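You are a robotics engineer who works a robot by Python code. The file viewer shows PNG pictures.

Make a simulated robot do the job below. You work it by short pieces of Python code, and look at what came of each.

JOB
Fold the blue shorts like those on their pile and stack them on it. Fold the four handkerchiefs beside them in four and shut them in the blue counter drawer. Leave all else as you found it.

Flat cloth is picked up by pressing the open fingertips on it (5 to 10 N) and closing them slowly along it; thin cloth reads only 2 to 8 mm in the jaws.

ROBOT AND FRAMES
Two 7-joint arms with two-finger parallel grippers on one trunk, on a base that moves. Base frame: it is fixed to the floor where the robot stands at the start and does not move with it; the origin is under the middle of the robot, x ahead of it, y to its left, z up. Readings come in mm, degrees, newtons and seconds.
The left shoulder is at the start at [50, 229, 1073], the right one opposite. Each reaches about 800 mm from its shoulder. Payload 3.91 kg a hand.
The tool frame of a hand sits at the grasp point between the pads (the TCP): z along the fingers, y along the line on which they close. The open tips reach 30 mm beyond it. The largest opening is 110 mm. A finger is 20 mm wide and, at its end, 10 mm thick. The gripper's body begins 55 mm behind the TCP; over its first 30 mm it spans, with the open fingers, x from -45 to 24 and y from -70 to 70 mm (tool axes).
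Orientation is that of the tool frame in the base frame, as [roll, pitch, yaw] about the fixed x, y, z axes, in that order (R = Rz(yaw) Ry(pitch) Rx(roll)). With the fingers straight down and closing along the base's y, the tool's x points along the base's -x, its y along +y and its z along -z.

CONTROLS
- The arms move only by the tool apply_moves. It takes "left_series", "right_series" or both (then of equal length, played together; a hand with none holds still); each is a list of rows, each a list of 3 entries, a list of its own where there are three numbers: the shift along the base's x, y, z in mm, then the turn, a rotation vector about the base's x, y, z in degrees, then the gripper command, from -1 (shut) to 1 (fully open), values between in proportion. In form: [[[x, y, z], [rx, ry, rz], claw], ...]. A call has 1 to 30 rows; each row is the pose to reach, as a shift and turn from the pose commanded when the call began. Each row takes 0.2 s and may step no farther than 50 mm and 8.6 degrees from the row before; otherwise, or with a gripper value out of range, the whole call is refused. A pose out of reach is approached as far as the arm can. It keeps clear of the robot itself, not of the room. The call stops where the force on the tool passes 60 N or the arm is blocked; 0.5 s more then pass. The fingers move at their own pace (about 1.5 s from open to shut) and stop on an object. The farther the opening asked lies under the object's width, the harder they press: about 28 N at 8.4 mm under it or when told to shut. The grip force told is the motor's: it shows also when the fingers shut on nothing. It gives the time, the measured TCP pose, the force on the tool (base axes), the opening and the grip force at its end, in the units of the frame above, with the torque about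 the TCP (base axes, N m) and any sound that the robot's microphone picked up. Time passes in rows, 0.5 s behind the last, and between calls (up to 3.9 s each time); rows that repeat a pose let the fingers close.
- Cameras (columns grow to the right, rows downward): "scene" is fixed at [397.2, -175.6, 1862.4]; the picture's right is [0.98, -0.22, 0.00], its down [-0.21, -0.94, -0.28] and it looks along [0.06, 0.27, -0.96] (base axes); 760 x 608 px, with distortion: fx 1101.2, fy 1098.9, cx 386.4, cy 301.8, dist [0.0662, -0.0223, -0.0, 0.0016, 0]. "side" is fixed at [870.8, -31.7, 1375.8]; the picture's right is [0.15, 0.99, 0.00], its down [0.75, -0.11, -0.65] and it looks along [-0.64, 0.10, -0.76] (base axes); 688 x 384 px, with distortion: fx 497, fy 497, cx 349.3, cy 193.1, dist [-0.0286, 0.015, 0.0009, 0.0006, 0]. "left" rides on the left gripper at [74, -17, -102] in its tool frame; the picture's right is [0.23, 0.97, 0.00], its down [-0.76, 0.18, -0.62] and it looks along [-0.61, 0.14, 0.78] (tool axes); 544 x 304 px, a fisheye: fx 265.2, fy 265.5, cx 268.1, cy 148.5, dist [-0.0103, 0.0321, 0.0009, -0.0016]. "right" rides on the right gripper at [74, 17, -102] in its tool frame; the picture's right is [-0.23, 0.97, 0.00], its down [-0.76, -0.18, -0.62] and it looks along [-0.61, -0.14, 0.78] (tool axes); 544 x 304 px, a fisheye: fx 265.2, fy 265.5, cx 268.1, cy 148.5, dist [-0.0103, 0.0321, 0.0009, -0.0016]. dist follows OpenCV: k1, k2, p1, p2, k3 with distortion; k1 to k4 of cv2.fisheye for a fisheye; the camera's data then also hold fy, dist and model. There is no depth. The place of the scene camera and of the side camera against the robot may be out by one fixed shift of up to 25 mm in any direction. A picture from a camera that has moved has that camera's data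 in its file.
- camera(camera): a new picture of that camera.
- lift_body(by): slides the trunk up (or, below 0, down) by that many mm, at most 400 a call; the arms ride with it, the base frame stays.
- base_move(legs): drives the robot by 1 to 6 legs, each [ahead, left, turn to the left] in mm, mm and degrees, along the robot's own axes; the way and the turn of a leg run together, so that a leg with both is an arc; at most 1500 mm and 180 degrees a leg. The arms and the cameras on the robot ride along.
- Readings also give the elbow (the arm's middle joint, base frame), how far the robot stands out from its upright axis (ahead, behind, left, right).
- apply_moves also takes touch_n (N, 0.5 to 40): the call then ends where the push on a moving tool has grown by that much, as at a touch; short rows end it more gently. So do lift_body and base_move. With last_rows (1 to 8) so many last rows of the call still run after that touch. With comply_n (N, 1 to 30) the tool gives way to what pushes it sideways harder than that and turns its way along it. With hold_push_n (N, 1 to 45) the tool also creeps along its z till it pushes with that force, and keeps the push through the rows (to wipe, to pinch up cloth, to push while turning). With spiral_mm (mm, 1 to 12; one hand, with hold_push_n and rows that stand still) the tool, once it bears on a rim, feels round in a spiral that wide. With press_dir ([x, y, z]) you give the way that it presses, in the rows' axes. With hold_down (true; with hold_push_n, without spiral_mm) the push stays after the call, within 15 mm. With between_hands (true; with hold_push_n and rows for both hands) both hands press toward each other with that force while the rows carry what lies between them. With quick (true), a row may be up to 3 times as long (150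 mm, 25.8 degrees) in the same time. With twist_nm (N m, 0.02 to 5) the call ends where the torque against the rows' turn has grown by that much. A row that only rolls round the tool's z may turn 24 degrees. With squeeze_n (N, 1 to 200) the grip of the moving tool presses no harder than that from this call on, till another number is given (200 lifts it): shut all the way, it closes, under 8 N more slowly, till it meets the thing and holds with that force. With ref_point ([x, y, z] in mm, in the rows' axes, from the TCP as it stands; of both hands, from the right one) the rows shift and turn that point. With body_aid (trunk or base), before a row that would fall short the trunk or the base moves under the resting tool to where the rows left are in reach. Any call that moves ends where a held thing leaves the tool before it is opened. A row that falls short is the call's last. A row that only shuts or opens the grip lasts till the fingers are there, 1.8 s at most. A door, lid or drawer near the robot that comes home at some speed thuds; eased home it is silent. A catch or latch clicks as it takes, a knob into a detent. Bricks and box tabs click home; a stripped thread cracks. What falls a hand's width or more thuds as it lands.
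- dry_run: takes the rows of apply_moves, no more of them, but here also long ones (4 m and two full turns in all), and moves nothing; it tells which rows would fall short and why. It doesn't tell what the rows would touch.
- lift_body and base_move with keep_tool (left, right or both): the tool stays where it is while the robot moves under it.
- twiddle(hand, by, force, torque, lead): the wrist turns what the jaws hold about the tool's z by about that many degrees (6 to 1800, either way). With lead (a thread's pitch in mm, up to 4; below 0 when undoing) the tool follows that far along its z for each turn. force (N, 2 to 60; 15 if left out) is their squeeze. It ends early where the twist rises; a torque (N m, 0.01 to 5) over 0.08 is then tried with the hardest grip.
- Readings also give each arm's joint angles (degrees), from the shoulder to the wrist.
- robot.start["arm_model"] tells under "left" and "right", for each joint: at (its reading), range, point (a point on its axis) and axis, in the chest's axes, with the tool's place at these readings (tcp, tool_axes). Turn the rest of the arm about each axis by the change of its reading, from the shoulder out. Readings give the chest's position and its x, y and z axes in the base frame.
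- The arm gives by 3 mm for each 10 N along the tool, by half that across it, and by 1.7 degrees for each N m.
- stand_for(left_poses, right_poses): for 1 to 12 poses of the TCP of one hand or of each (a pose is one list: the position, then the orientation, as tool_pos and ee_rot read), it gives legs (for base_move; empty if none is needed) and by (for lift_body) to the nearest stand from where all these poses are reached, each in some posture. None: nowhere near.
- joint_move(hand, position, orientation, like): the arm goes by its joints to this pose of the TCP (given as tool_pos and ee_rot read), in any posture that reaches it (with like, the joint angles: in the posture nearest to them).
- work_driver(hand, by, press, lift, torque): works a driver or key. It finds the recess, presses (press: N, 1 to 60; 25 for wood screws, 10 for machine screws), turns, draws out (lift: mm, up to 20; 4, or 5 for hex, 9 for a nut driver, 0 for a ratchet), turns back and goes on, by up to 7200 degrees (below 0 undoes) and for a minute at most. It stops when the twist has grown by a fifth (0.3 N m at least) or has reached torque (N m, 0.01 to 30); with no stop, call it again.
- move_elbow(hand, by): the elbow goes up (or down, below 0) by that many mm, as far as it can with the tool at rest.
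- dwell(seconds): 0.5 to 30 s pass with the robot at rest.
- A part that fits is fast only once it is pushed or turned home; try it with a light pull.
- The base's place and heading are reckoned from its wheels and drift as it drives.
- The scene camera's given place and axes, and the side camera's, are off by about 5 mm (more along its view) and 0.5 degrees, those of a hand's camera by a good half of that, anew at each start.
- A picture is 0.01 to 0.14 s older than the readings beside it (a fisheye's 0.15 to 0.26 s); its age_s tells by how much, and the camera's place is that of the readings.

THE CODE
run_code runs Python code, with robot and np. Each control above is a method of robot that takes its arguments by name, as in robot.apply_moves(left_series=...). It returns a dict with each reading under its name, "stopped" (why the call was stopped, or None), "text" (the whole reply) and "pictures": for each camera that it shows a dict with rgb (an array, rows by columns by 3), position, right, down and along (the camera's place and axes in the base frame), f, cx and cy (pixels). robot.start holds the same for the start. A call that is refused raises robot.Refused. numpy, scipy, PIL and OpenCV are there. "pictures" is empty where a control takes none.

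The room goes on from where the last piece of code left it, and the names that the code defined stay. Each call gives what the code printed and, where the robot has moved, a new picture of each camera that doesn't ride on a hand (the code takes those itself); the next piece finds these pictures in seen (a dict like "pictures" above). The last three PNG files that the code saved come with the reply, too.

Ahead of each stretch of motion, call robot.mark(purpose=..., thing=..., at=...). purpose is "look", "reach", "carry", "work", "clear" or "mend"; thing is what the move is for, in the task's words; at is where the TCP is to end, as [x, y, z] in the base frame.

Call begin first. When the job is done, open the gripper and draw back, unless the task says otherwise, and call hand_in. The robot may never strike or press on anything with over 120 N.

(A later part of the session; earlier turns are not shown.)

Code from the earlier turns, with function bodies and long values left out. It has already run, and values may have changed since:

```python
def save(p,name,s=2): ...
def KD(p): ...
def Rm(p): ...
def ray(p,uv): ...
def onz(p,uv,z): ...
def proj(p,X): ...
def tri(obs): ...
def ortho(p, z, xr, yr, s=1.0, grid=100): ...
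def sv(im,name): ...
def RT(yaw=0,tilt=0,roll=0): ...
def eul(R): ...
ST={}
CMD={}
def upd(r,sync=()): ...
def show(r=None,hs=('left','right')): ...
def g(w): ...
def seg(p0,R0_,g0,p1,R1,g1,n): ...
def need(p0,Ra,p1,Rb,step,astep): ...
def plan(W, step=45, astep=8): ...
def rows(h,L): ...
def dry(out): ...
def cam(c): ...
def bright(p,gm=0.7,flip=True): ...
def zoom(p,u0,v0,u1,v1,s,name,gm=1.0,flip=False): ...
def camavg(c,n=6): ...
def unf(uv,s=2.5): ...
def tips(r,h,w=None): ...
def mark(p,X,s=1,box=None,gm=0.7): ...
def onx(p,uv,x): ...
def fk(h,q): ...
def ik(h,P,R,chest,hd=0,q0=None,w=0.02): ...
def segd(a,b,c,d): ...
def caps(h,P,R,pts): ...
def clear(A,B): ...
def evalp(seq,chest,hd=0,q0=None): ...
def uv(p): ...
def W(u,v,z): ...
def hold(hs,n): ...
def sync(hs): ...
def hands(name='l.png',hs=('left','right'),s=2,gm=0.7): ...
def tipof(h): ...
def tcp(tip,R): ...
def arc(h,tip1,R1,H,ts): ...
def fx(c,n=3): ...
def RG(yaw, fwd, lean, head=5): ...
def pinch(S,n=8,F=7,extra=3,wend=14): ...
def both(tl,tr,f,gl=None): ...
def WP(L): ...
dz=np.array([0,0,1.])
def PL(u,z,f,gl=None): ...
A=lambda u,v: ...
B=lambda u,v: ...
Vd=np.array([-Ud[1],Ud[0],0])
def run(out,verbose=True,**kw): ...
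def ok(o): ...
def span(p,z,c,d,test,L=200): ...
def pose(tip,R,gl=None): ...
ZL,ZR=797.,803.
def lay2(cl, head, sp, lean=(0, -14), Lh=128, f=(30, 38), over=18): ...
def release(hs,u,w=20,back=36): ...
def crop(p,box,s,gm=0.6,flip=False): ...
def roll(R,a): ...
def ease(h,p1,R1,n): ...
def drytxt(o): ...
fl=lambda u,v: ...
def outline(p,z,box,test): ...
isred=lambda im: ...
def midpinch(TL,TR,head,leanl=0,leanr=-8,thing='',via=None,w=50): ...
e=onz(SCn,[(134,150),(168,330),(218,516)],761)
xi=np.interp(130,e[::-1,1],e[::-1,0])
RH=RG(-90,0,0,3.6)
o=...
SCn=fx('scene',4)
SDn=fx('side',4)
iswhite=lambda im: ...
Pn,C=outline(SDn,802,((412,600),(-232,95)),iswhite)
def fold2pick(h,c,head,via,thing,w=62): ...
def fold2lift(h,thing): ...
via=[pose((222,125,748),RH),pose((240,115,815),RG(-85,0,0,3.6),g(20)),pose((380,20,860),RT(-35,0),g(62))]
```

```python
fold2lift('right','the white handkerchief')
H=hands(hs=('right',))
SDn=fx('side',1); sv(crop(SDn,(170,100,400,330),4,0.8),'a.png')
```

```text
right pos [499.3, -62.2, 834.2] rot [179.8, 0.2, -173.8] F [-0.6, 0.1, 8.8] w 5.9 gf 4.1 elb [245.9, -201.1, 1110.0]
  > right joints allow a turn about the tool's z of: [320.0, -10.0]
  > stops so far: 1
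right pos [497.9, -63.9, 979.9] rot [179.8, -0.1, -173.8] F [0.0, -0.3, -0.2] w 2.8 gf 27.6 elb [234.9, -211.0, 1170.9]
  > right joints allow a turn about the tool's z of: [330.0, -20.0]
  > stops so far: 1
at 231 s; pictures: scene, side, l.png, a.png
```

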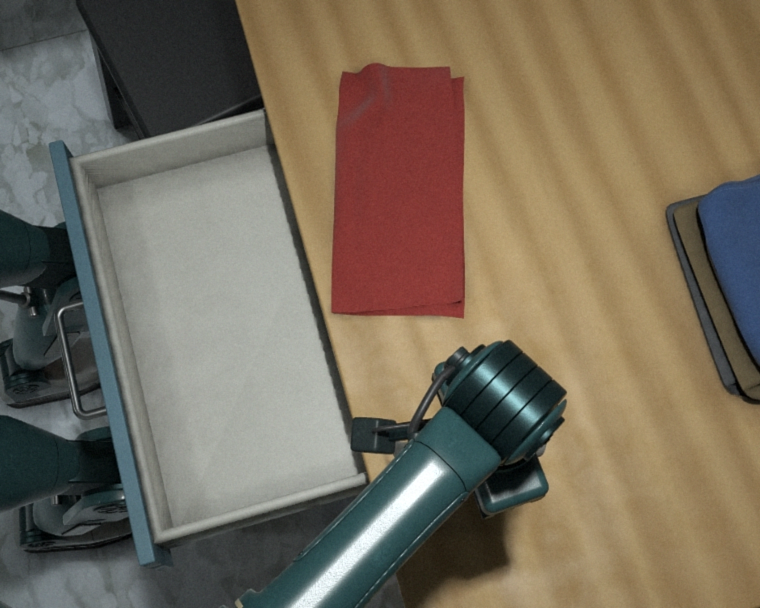

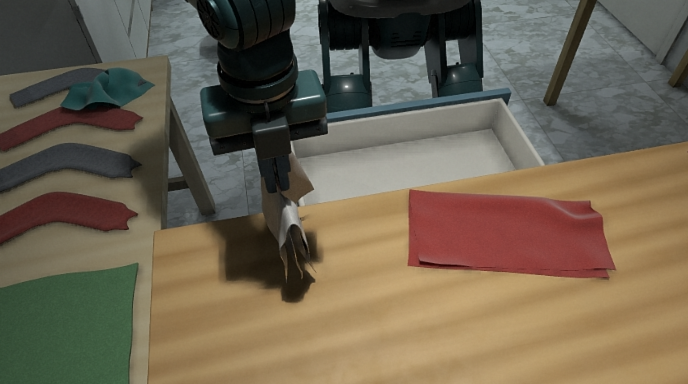

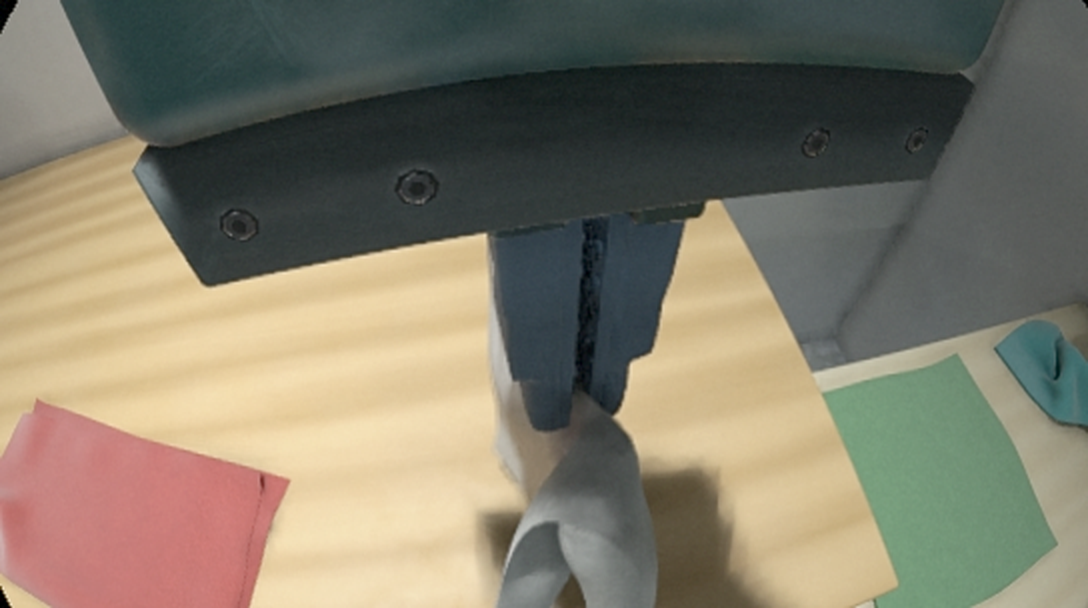

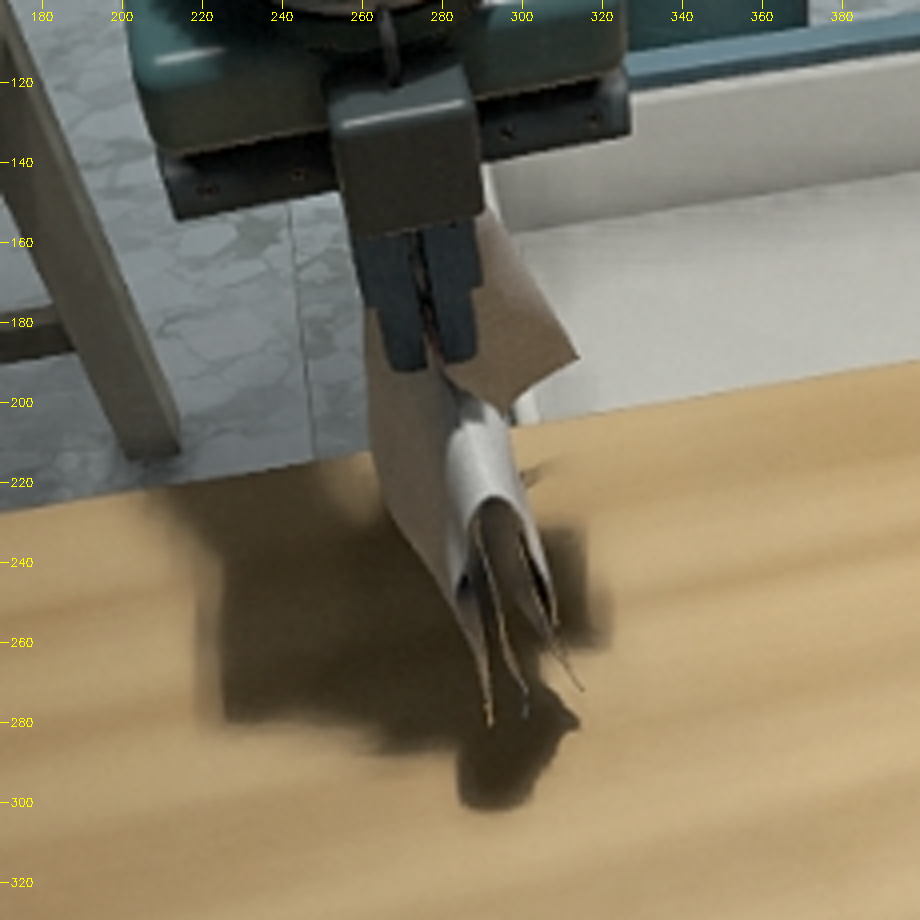

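```python
HD=3.6
def lay1(h,end,sgn,zf,Lh=120,over=24,f=(20,28),via=[]):
    # sgn: direction (along the drawer's width) in which the free ends trail
    v=Vd*sgn; c=np.array([end[0],end[1],zf])
    prof=[(Lh+over+4,Lh+22,f[0]),(Lh+over-6,Lh-6,f[0]),(Lh*0.82,Lh*0.72,f[0]),(Lh*0.45,Lh*0.42,(f[0]+f[1])/2),(Lh*0.15,Lh*0.17,f[1]),(0,9,f[1])]
    Wp=[pose(c+v*d+dz*z,RT(HD,0,sgn*ff)) for d,z,ff in prof]
    return plan({h:via+Wp},step=[38]*len(via)+[22,12,14,16,14,10])
o=lay1('right',(293,196),1,689,via=[pose((330,220,950),RT(HD,0,10)),pose((285,335,900),RT(HD,0,20))])
if ok(o):
    robot.mark(purpose='carry',thing='the white handkerchief',at=list(o['right'][-1][0]))
    run(o)
    H=hands(hs=('right',))
```

```text
right pos [292.8, 181.7, 724.3] rot [151.8, 0.4, -176.1] F [0.7, 0.6, 3.8] w 3.1 gf 27.8 elb [260.0, -161.9, 1048.0]
  > right joints allow a turn about the tool's z of: [330.0, -100.0]
  > stops so far: 1
at 240 s; pictures: scene, side, l.png
```

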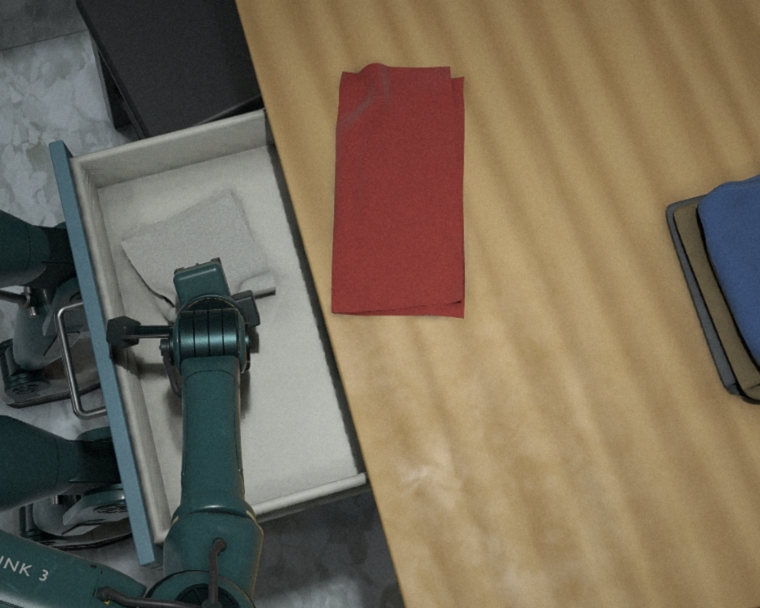

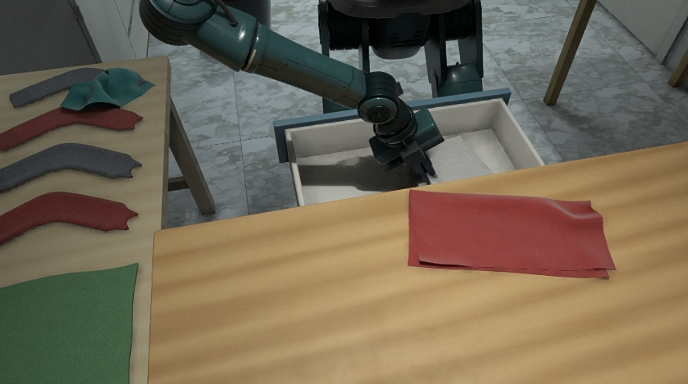

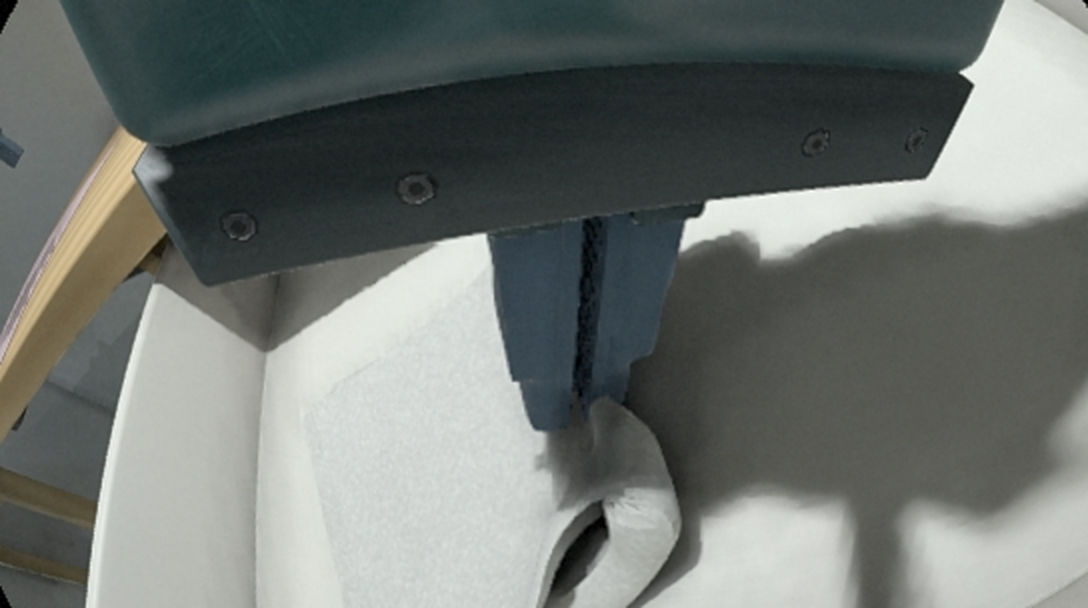

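```python
robot.mark(purpose='clear',thing='the white handkerchief',at=[300,120,860])
CMD['right']=(CMD['right'][0],CMD['right'][1])
o=release(('right',),Vd,w=22,back=39); o['right']=[(p+dz*2,R,gg) for p,R,gg in o['right']]
run(o,verbose=False)
o=plan({'right':[pose((300,135,780),RT(0,0,15),g(40)),pose((320,130,840),RT(-5,0,5),g(55))]},step=30)
if ok(o): run(o)
H=hands(hs=('right',))
SCn=fx('scene',8)
a=ortho(SCn,692,(170,400),(140,380),3.5,50); a=np.clip((a.astype(float)-90)*2.2,0,255).astype(np.uint8); sv(a,'a.png')
Pn,C=outline(SCn,803,((390,640),(60,420)),isred); print(C)
```

```text
right pos [318.5, 126.3, 868.1] rot [175.2, -0.2, 174.9] F [0.1, -0.5, -0.1] w 55.2 gf 0.1 elb [270.0, -166.0, 1165.1]
  > right joints allow a turn about the tool's z of: [260.0, -80.0]
  > stops so far: 1
{'FL': array([585., 357.]), 'FR': array([534.,  89.]), 'NL': array([475., 376.]), 'NR': array([410., 122.])}
at 243 s; pictures: scene, side, l.png, a.png
```

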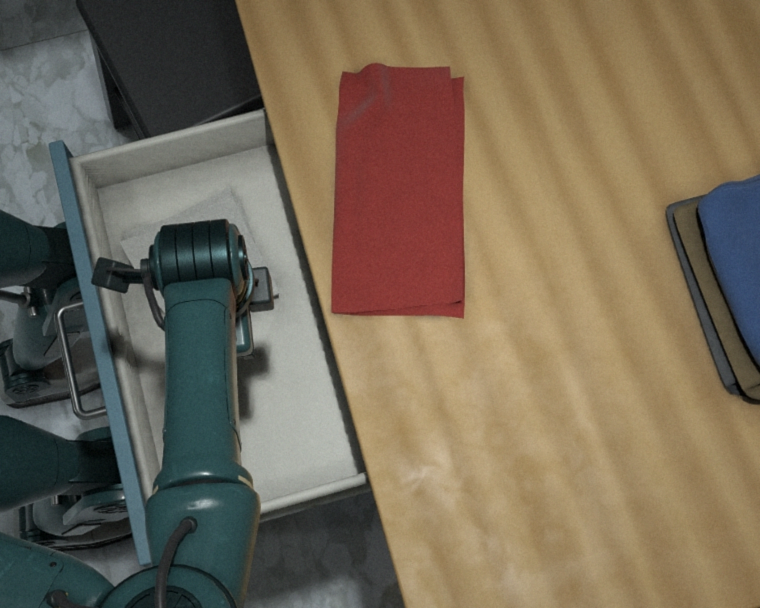

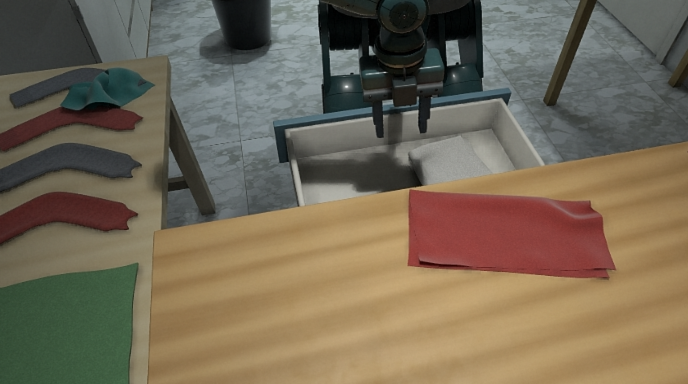

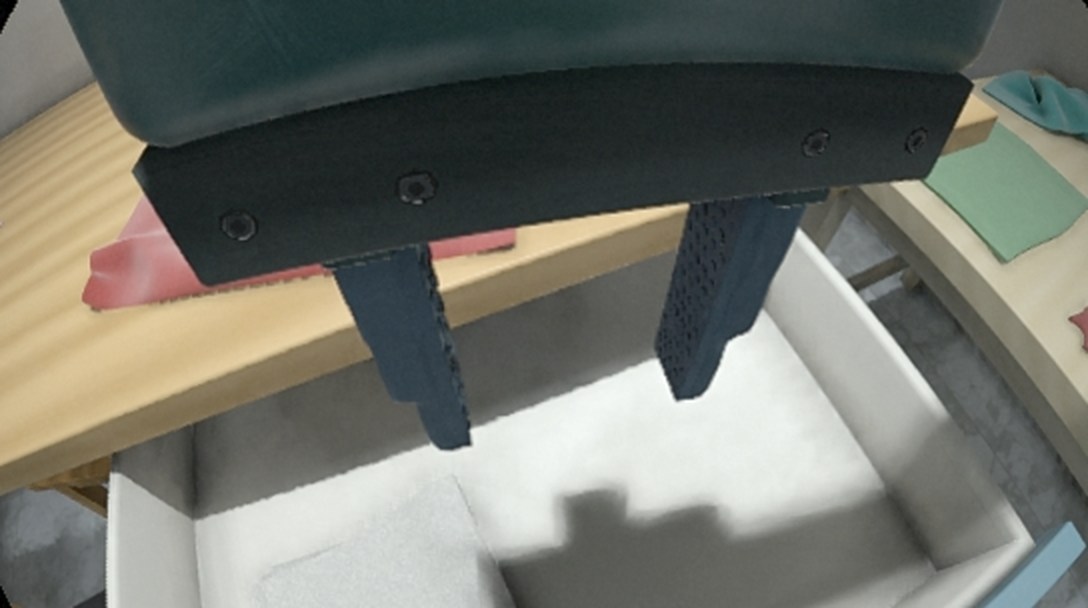

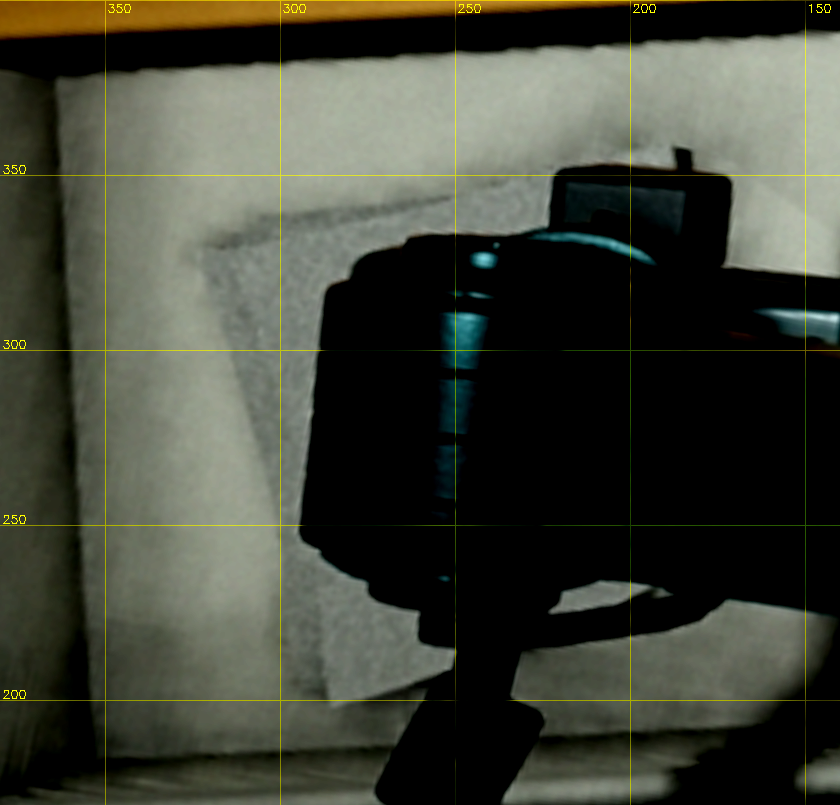

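```python
if fold2pick('right',(504,235.5),-13,[],'the red handkerchief'):
    SCw=fx('scene',8);SDw=fx('side',8)
    a=ortho(SCw,692,(170,400),(140,380),3.5,50); a=np.clip((a.astype(float)-90)*2.2,0,255).astype(np.uint8); 
    b=crop(SDw,(390,100,550,195),5,1.2); sv(np.hstack([a,np.pad(b,((0,a.shape[0]-b.shape[0]),(0,0),(0,0)))]),'b.png')
    fold2lift('right','the red handkerchief')
    H=hands(hs=('right',))
    SDn=fx('side',1); sv(crop(SDn,(440,80,670,310),4,0.8),'a.png')
```

```text
pressed [503.3, 234.2, 833.6] [-1.2, -1.4, 8.2] [0.06, 0.08, 0.0]
right pos [503.2, 234.6, 833.8] rot [179.8, 0.3, 166.8] F [0.3, 0.3, 6.9] w 10.4 gf 27.6 elb [317.0, 13.2, 1108.1]
  > right joints allow a turn about the tool's z of: [290.0, -50.0]
  > stops so far: 1
right pos [502.6, 234.3, 980.4] rot [179.9, 0.1, 166.8] F [0.2, -0.4, -0.3] w 10.1 gf 26.3 elb [314.0, 0.1, 1184.1]
  > right joints allow a turn about the tool's z of: [300.0, -60.0]
  > stops so far: 1
at 254 s; pictures: scene, side, b.png, l.png, a.png
```

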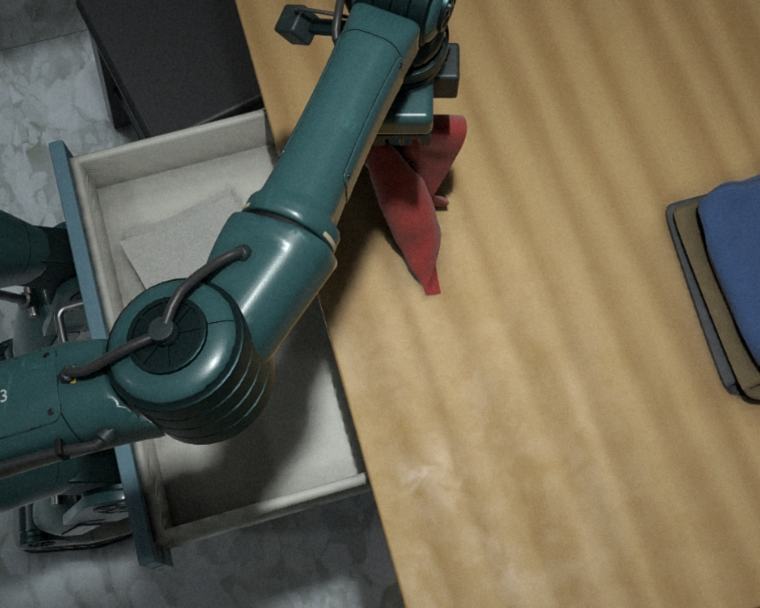

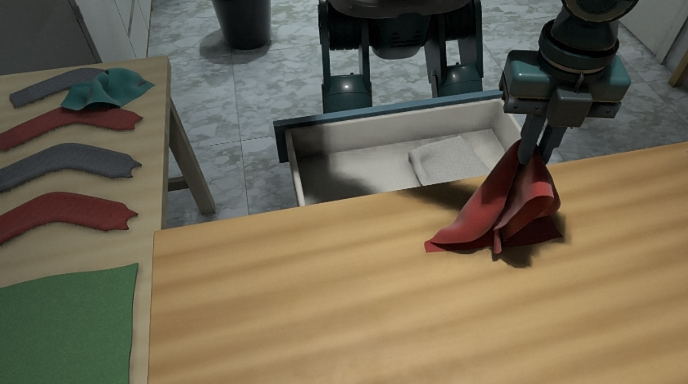

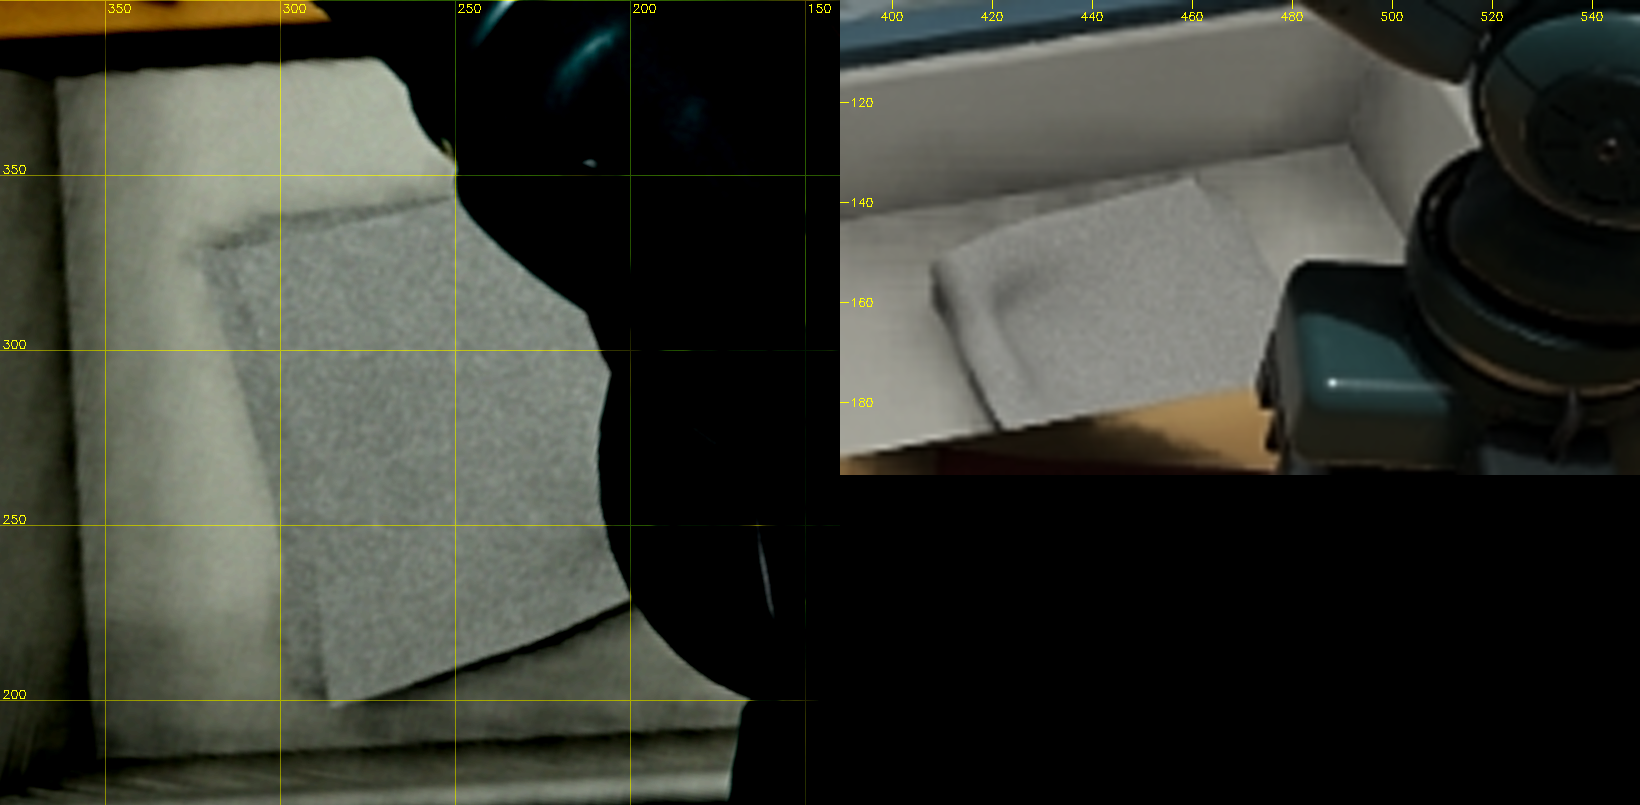

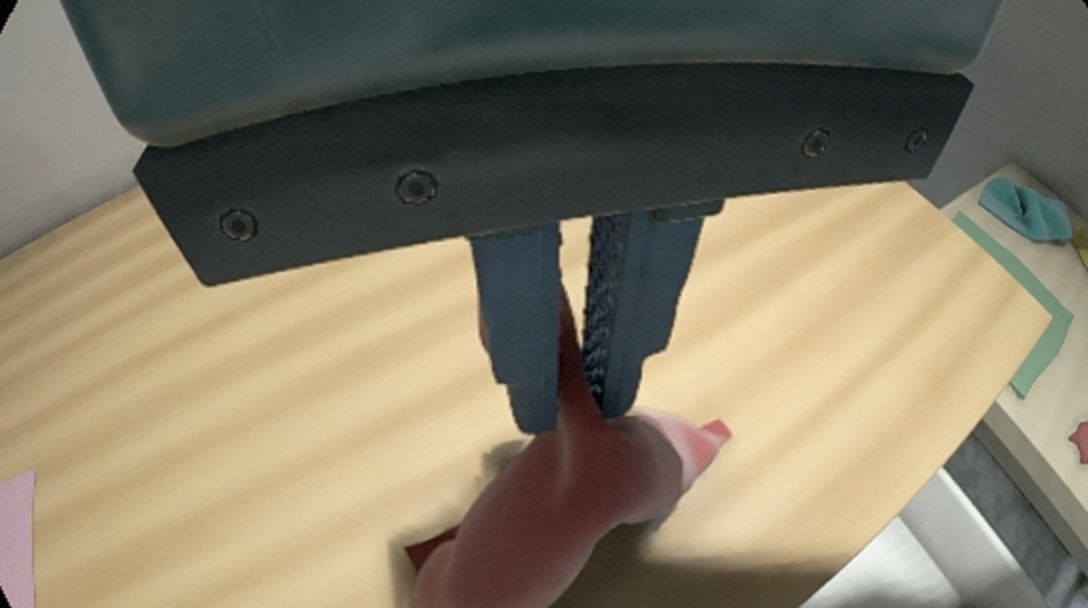

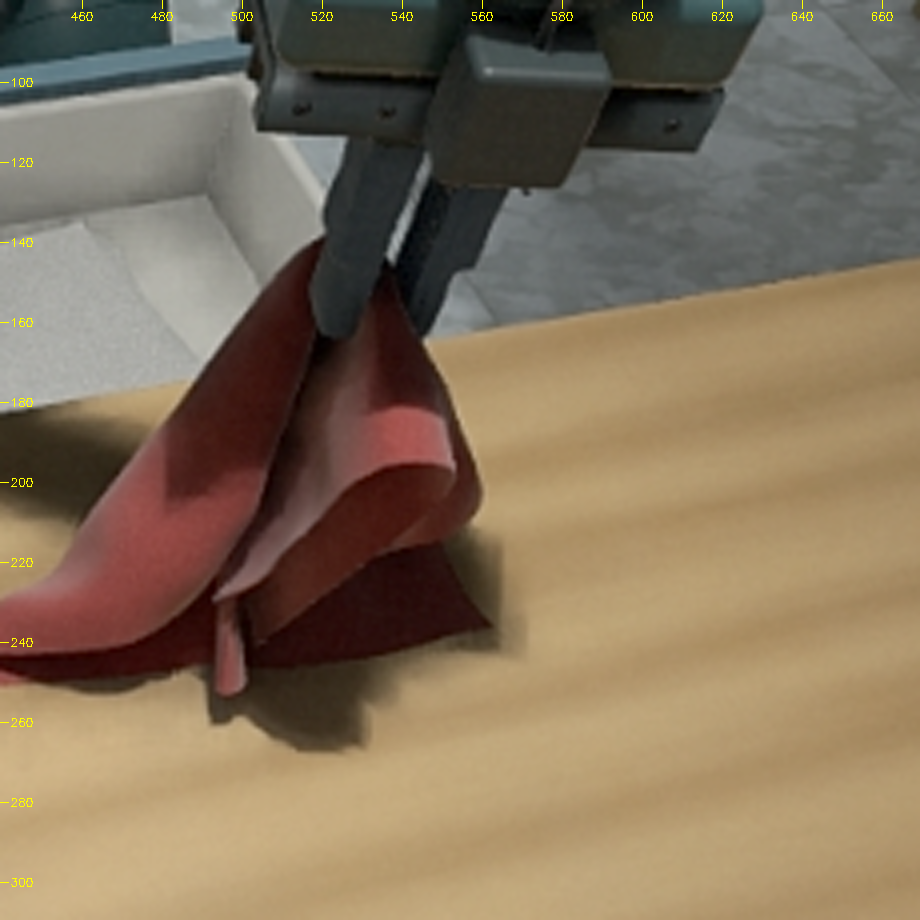

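```python
ps=fx('scene',3); pd=fx('side',3)
sv(crop(ps,(150,100,650,500),2) if False else ps['rgb'],'a.png')
sv(pd['rgb'],'b.png')
```

```text
at 254 s; pictures: a.png, b.png
```

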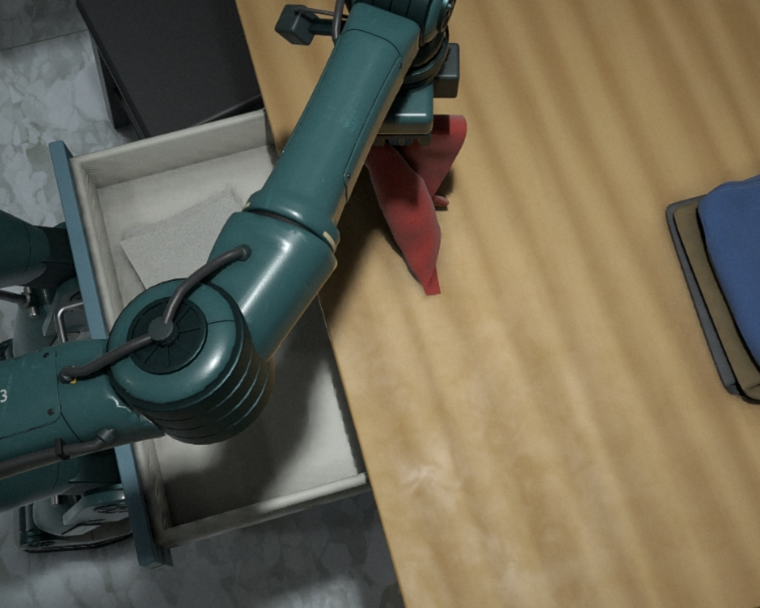

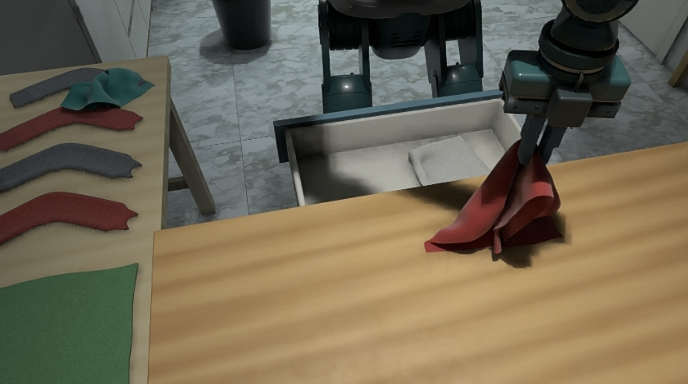

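```python
sv(np.hstack([crop(pd,(400,100,620,290),4)]),'a.png')
sv(crop(ps,(330,80,520,320),4),'b.png')
H=hands('l.png')
print(CMD['left'][0],CMD['right'][0])
```

```text
[524.6 608.8 897.8] [503.155 234.555 981.73 ]
at 254 s; pictures: a.png, b.png, l.png
```

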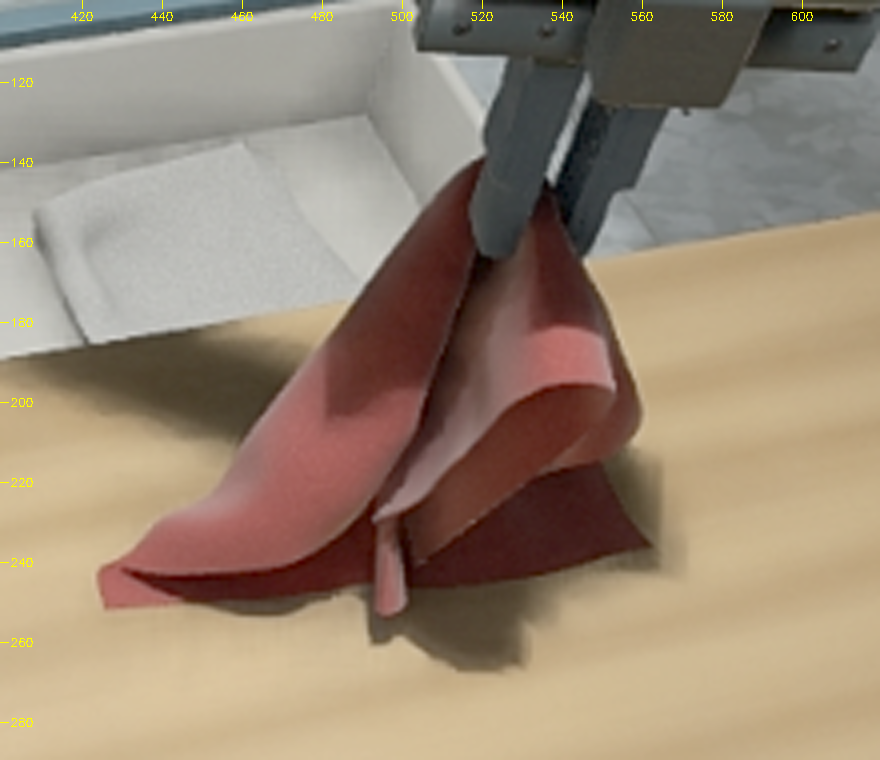

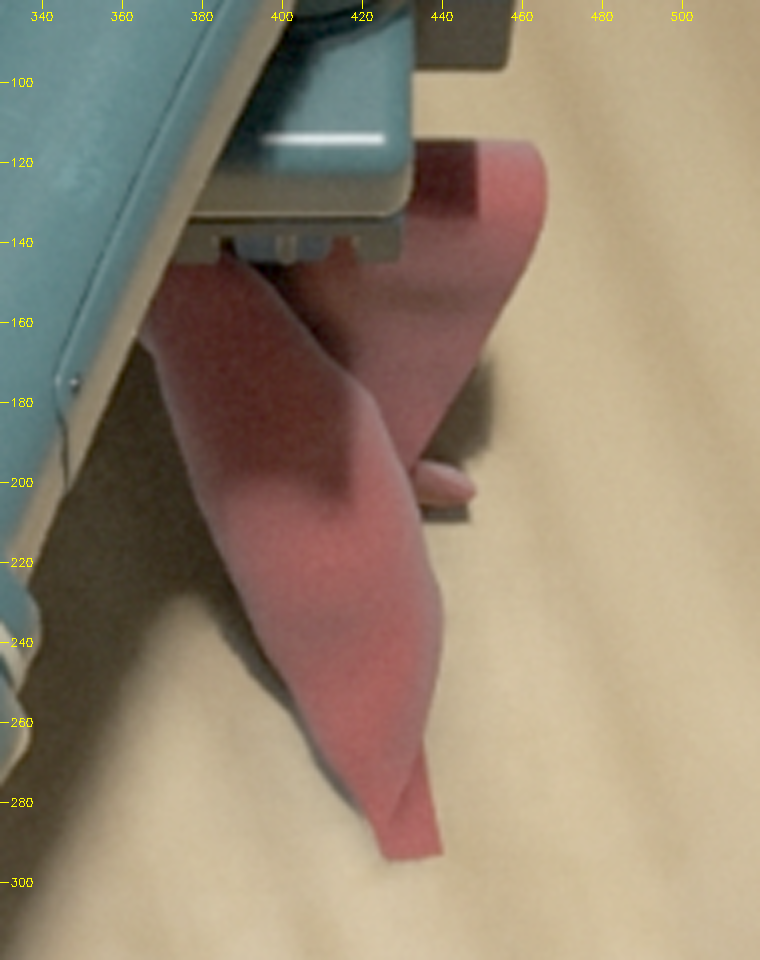

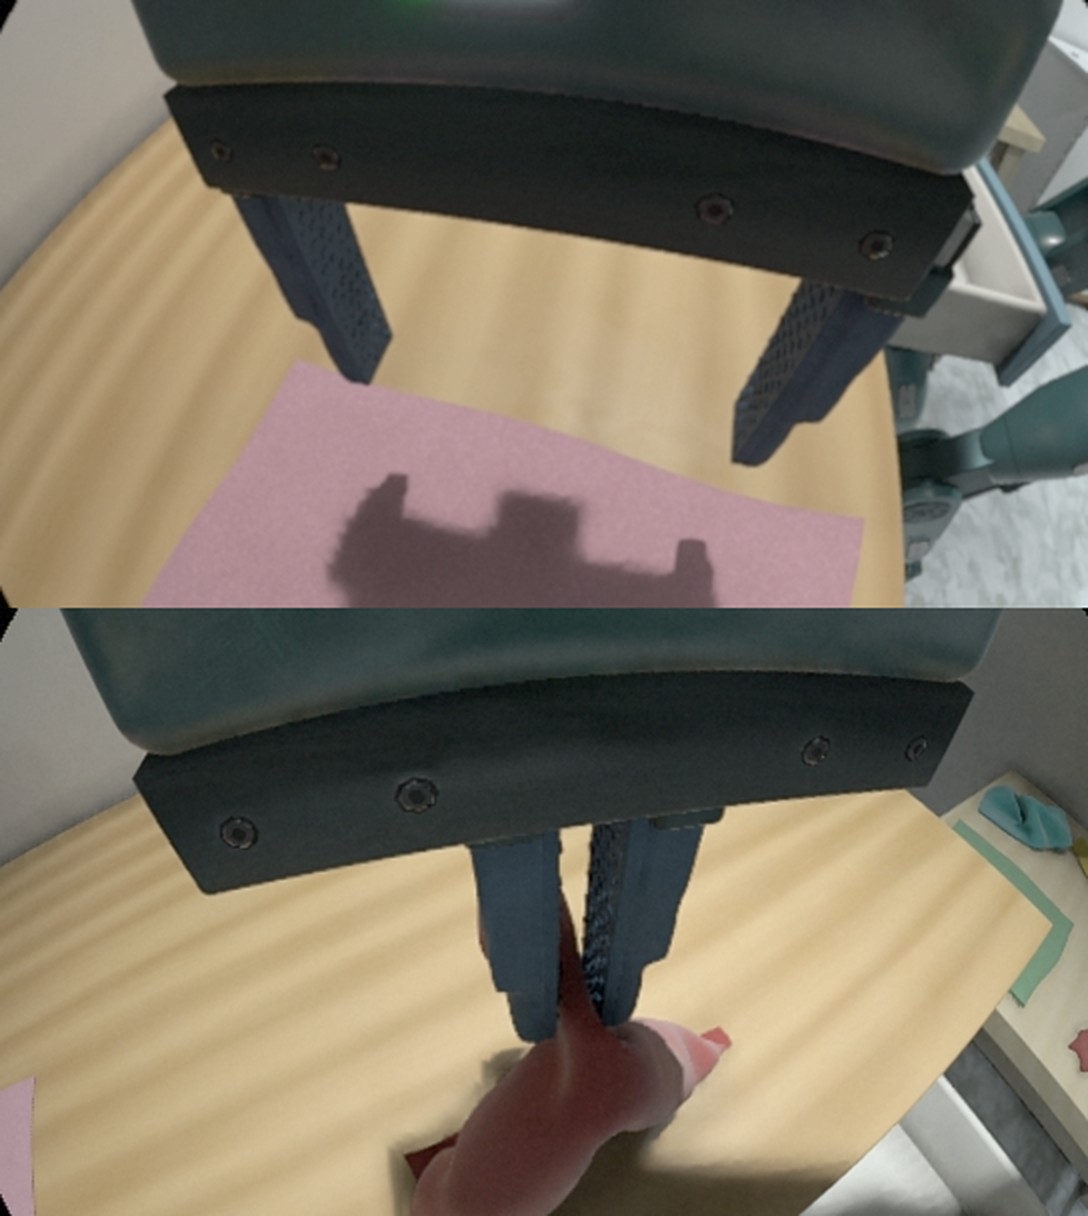

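```python
for n,p,uv in [('A scene',ps,(440,293)),('A2 scene',ps,(425,294)),('A side',pd,(426,251.5)),('A2 side',pd,(424,243)),('B side',pd,(563,236)),('B2',pd,(550,215)),('mid',pd,(505,247)),('roll',pd,(497,253)),('rolls',ps,(446,204))]:
    print(n,onz(p,uv,802).round(0))
```

```text
A scene [[518. 118. 802.]]
A2 scene [[504. 120. 802.]]
A side [[518. 119. 802.]]
A2 side [[504. 120. 802.]]
B side [[522. 313. 802.]]
B2 [[484. 310. 802.]]
mid [[527. 227. 802.]]
roll [[535. 213. 802.]]
rolls [[546. 208. 802.]]
at 254 s; pictures: none, as the robot has not moved
```

```python
pd=fx('side',8)
sv(crop(pd,(415,130,580,275),7,0.5),'a.png')
pr=camavg('right',6)
sv(crop(pr,(150,130,400,304),4,0.5),'b.png')
ps=fx('scene',6)
sv(crop(ps,(350,100,480,305),5,0.5),'c.png')
```

```text
at 254 s; pictures: a.png, b.png, c.png
```

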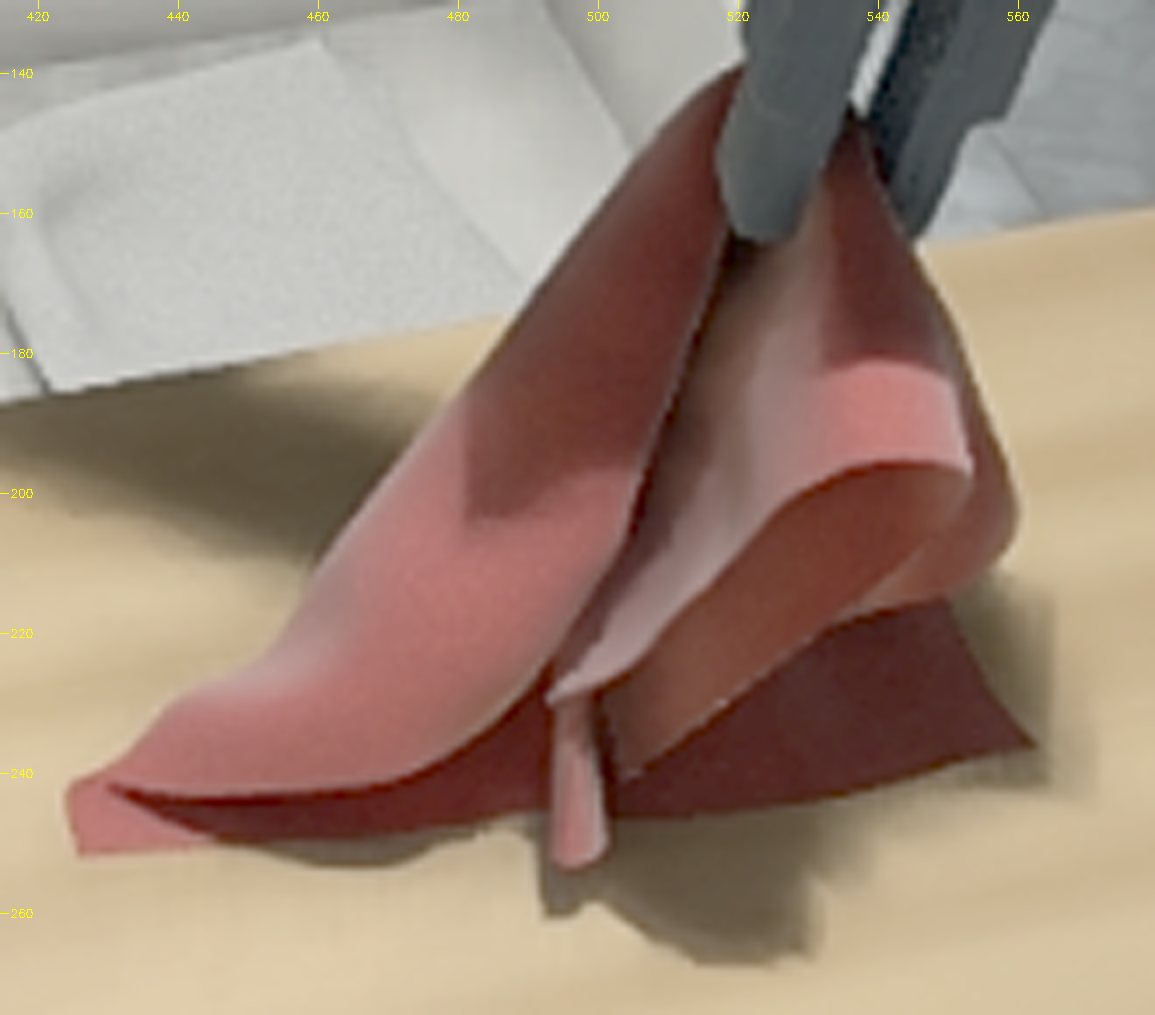

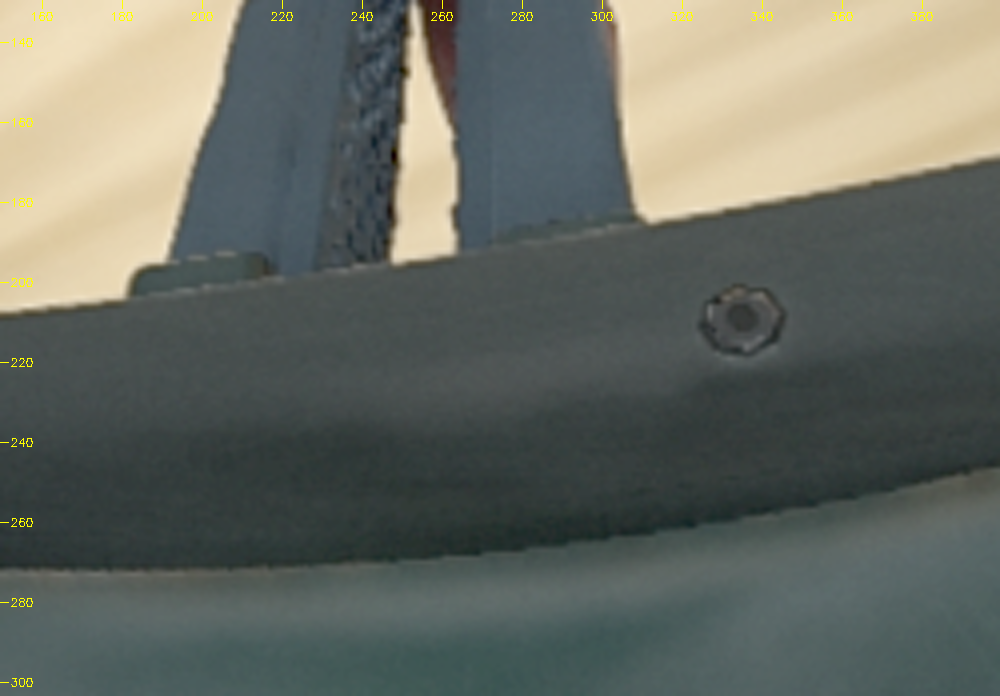

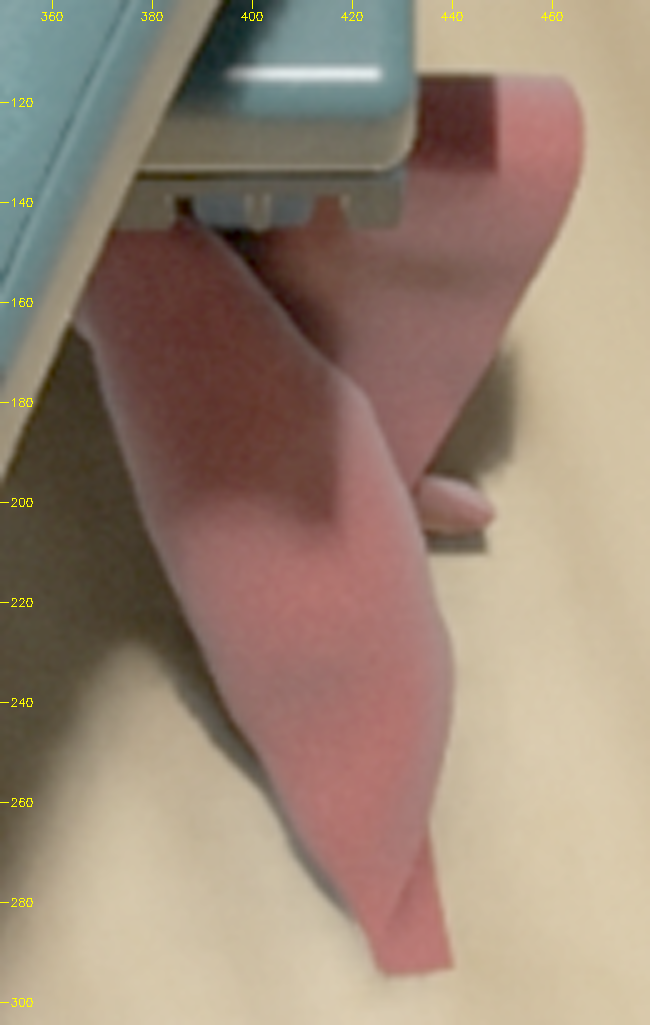

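```python
print(ST.get('right_gripper_width') if isinstance(ST,dict) else None)
Rr1=RT(5,35); Rl1=RG(-90,0,100,25)
Wr=[pose((503,235,1080),RT(-8,10)),pose((500,205,1225),Rr1)]
Wl=[pose((500,530,960),RG(-90,0,45,15),g(45)),pose((435,385,985),Rl1,g(45))]
o=plan({'left':Wl,'right':Wr},step=30); print(len(o['left']),ok(o))
for ln in (100,110,120):
    o2=plan({'left':Wl+[pose((490,260,1020),RG(-90,0,ln,25))]},step=30); print(ln,drytxt(o2))
```

```text
(seq, chest, hd=0, q0=None)
10.1
13 True
100 every row is in reach
110 every row is in reach
120 every row is in reach
at 254 s; pictures: scene, side
```

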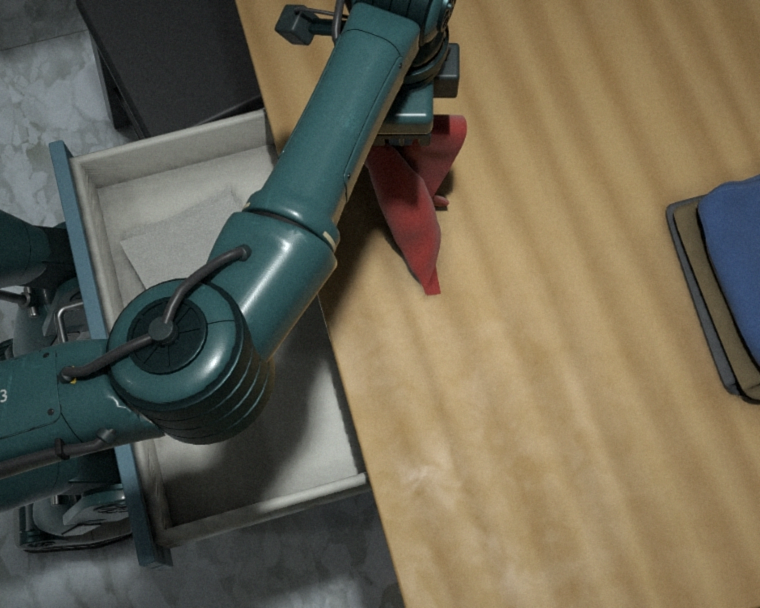

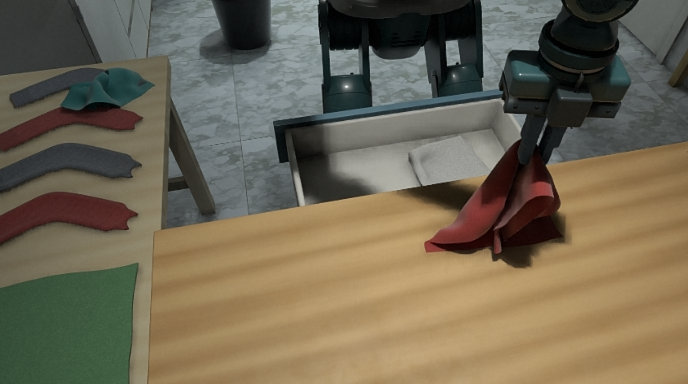

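```python
robot.mark(purpose='mend',thing='red handkerchief',at=list(Wl[-1][0]))
r=run(o)
r=robot.dwell(seconds=1.0)
pd=fx('side',4); ps=fx('scene',4); pl=camavg('left',3)
sv(crop(pd,(440,0,688,220),4,0.6),'a.png'); sv(crop(ps,(250,0,520,230),3,0.6),'b.png'); save(bright(pl,0.7),'c.png',2)
```

```text
left pos [423.5, 412.8, 979.6] rot [1.3, 80.0, -63.6] F [-0.4, -0.3, -0.2] w 44.8 gf 0.0 elb [67.2, 699.1, 948.9]
right pos [482.6, 203.6, 1248.5] rot [-179.9, 34.9, -175.1] F [-0.7, -0.5, -1.1] w 9.8 gf 26.1 elb [247.0, -64.1, 1321.0]
  > left joints allow a turn about the tool's z of: [100.0, -270.0]
  > right joints allow a turn about the tool's z of: [310.0, -50.0]
  > stops so far: 1
at 258 s; pictures: scene, side, a.png, b.png, c.png
```

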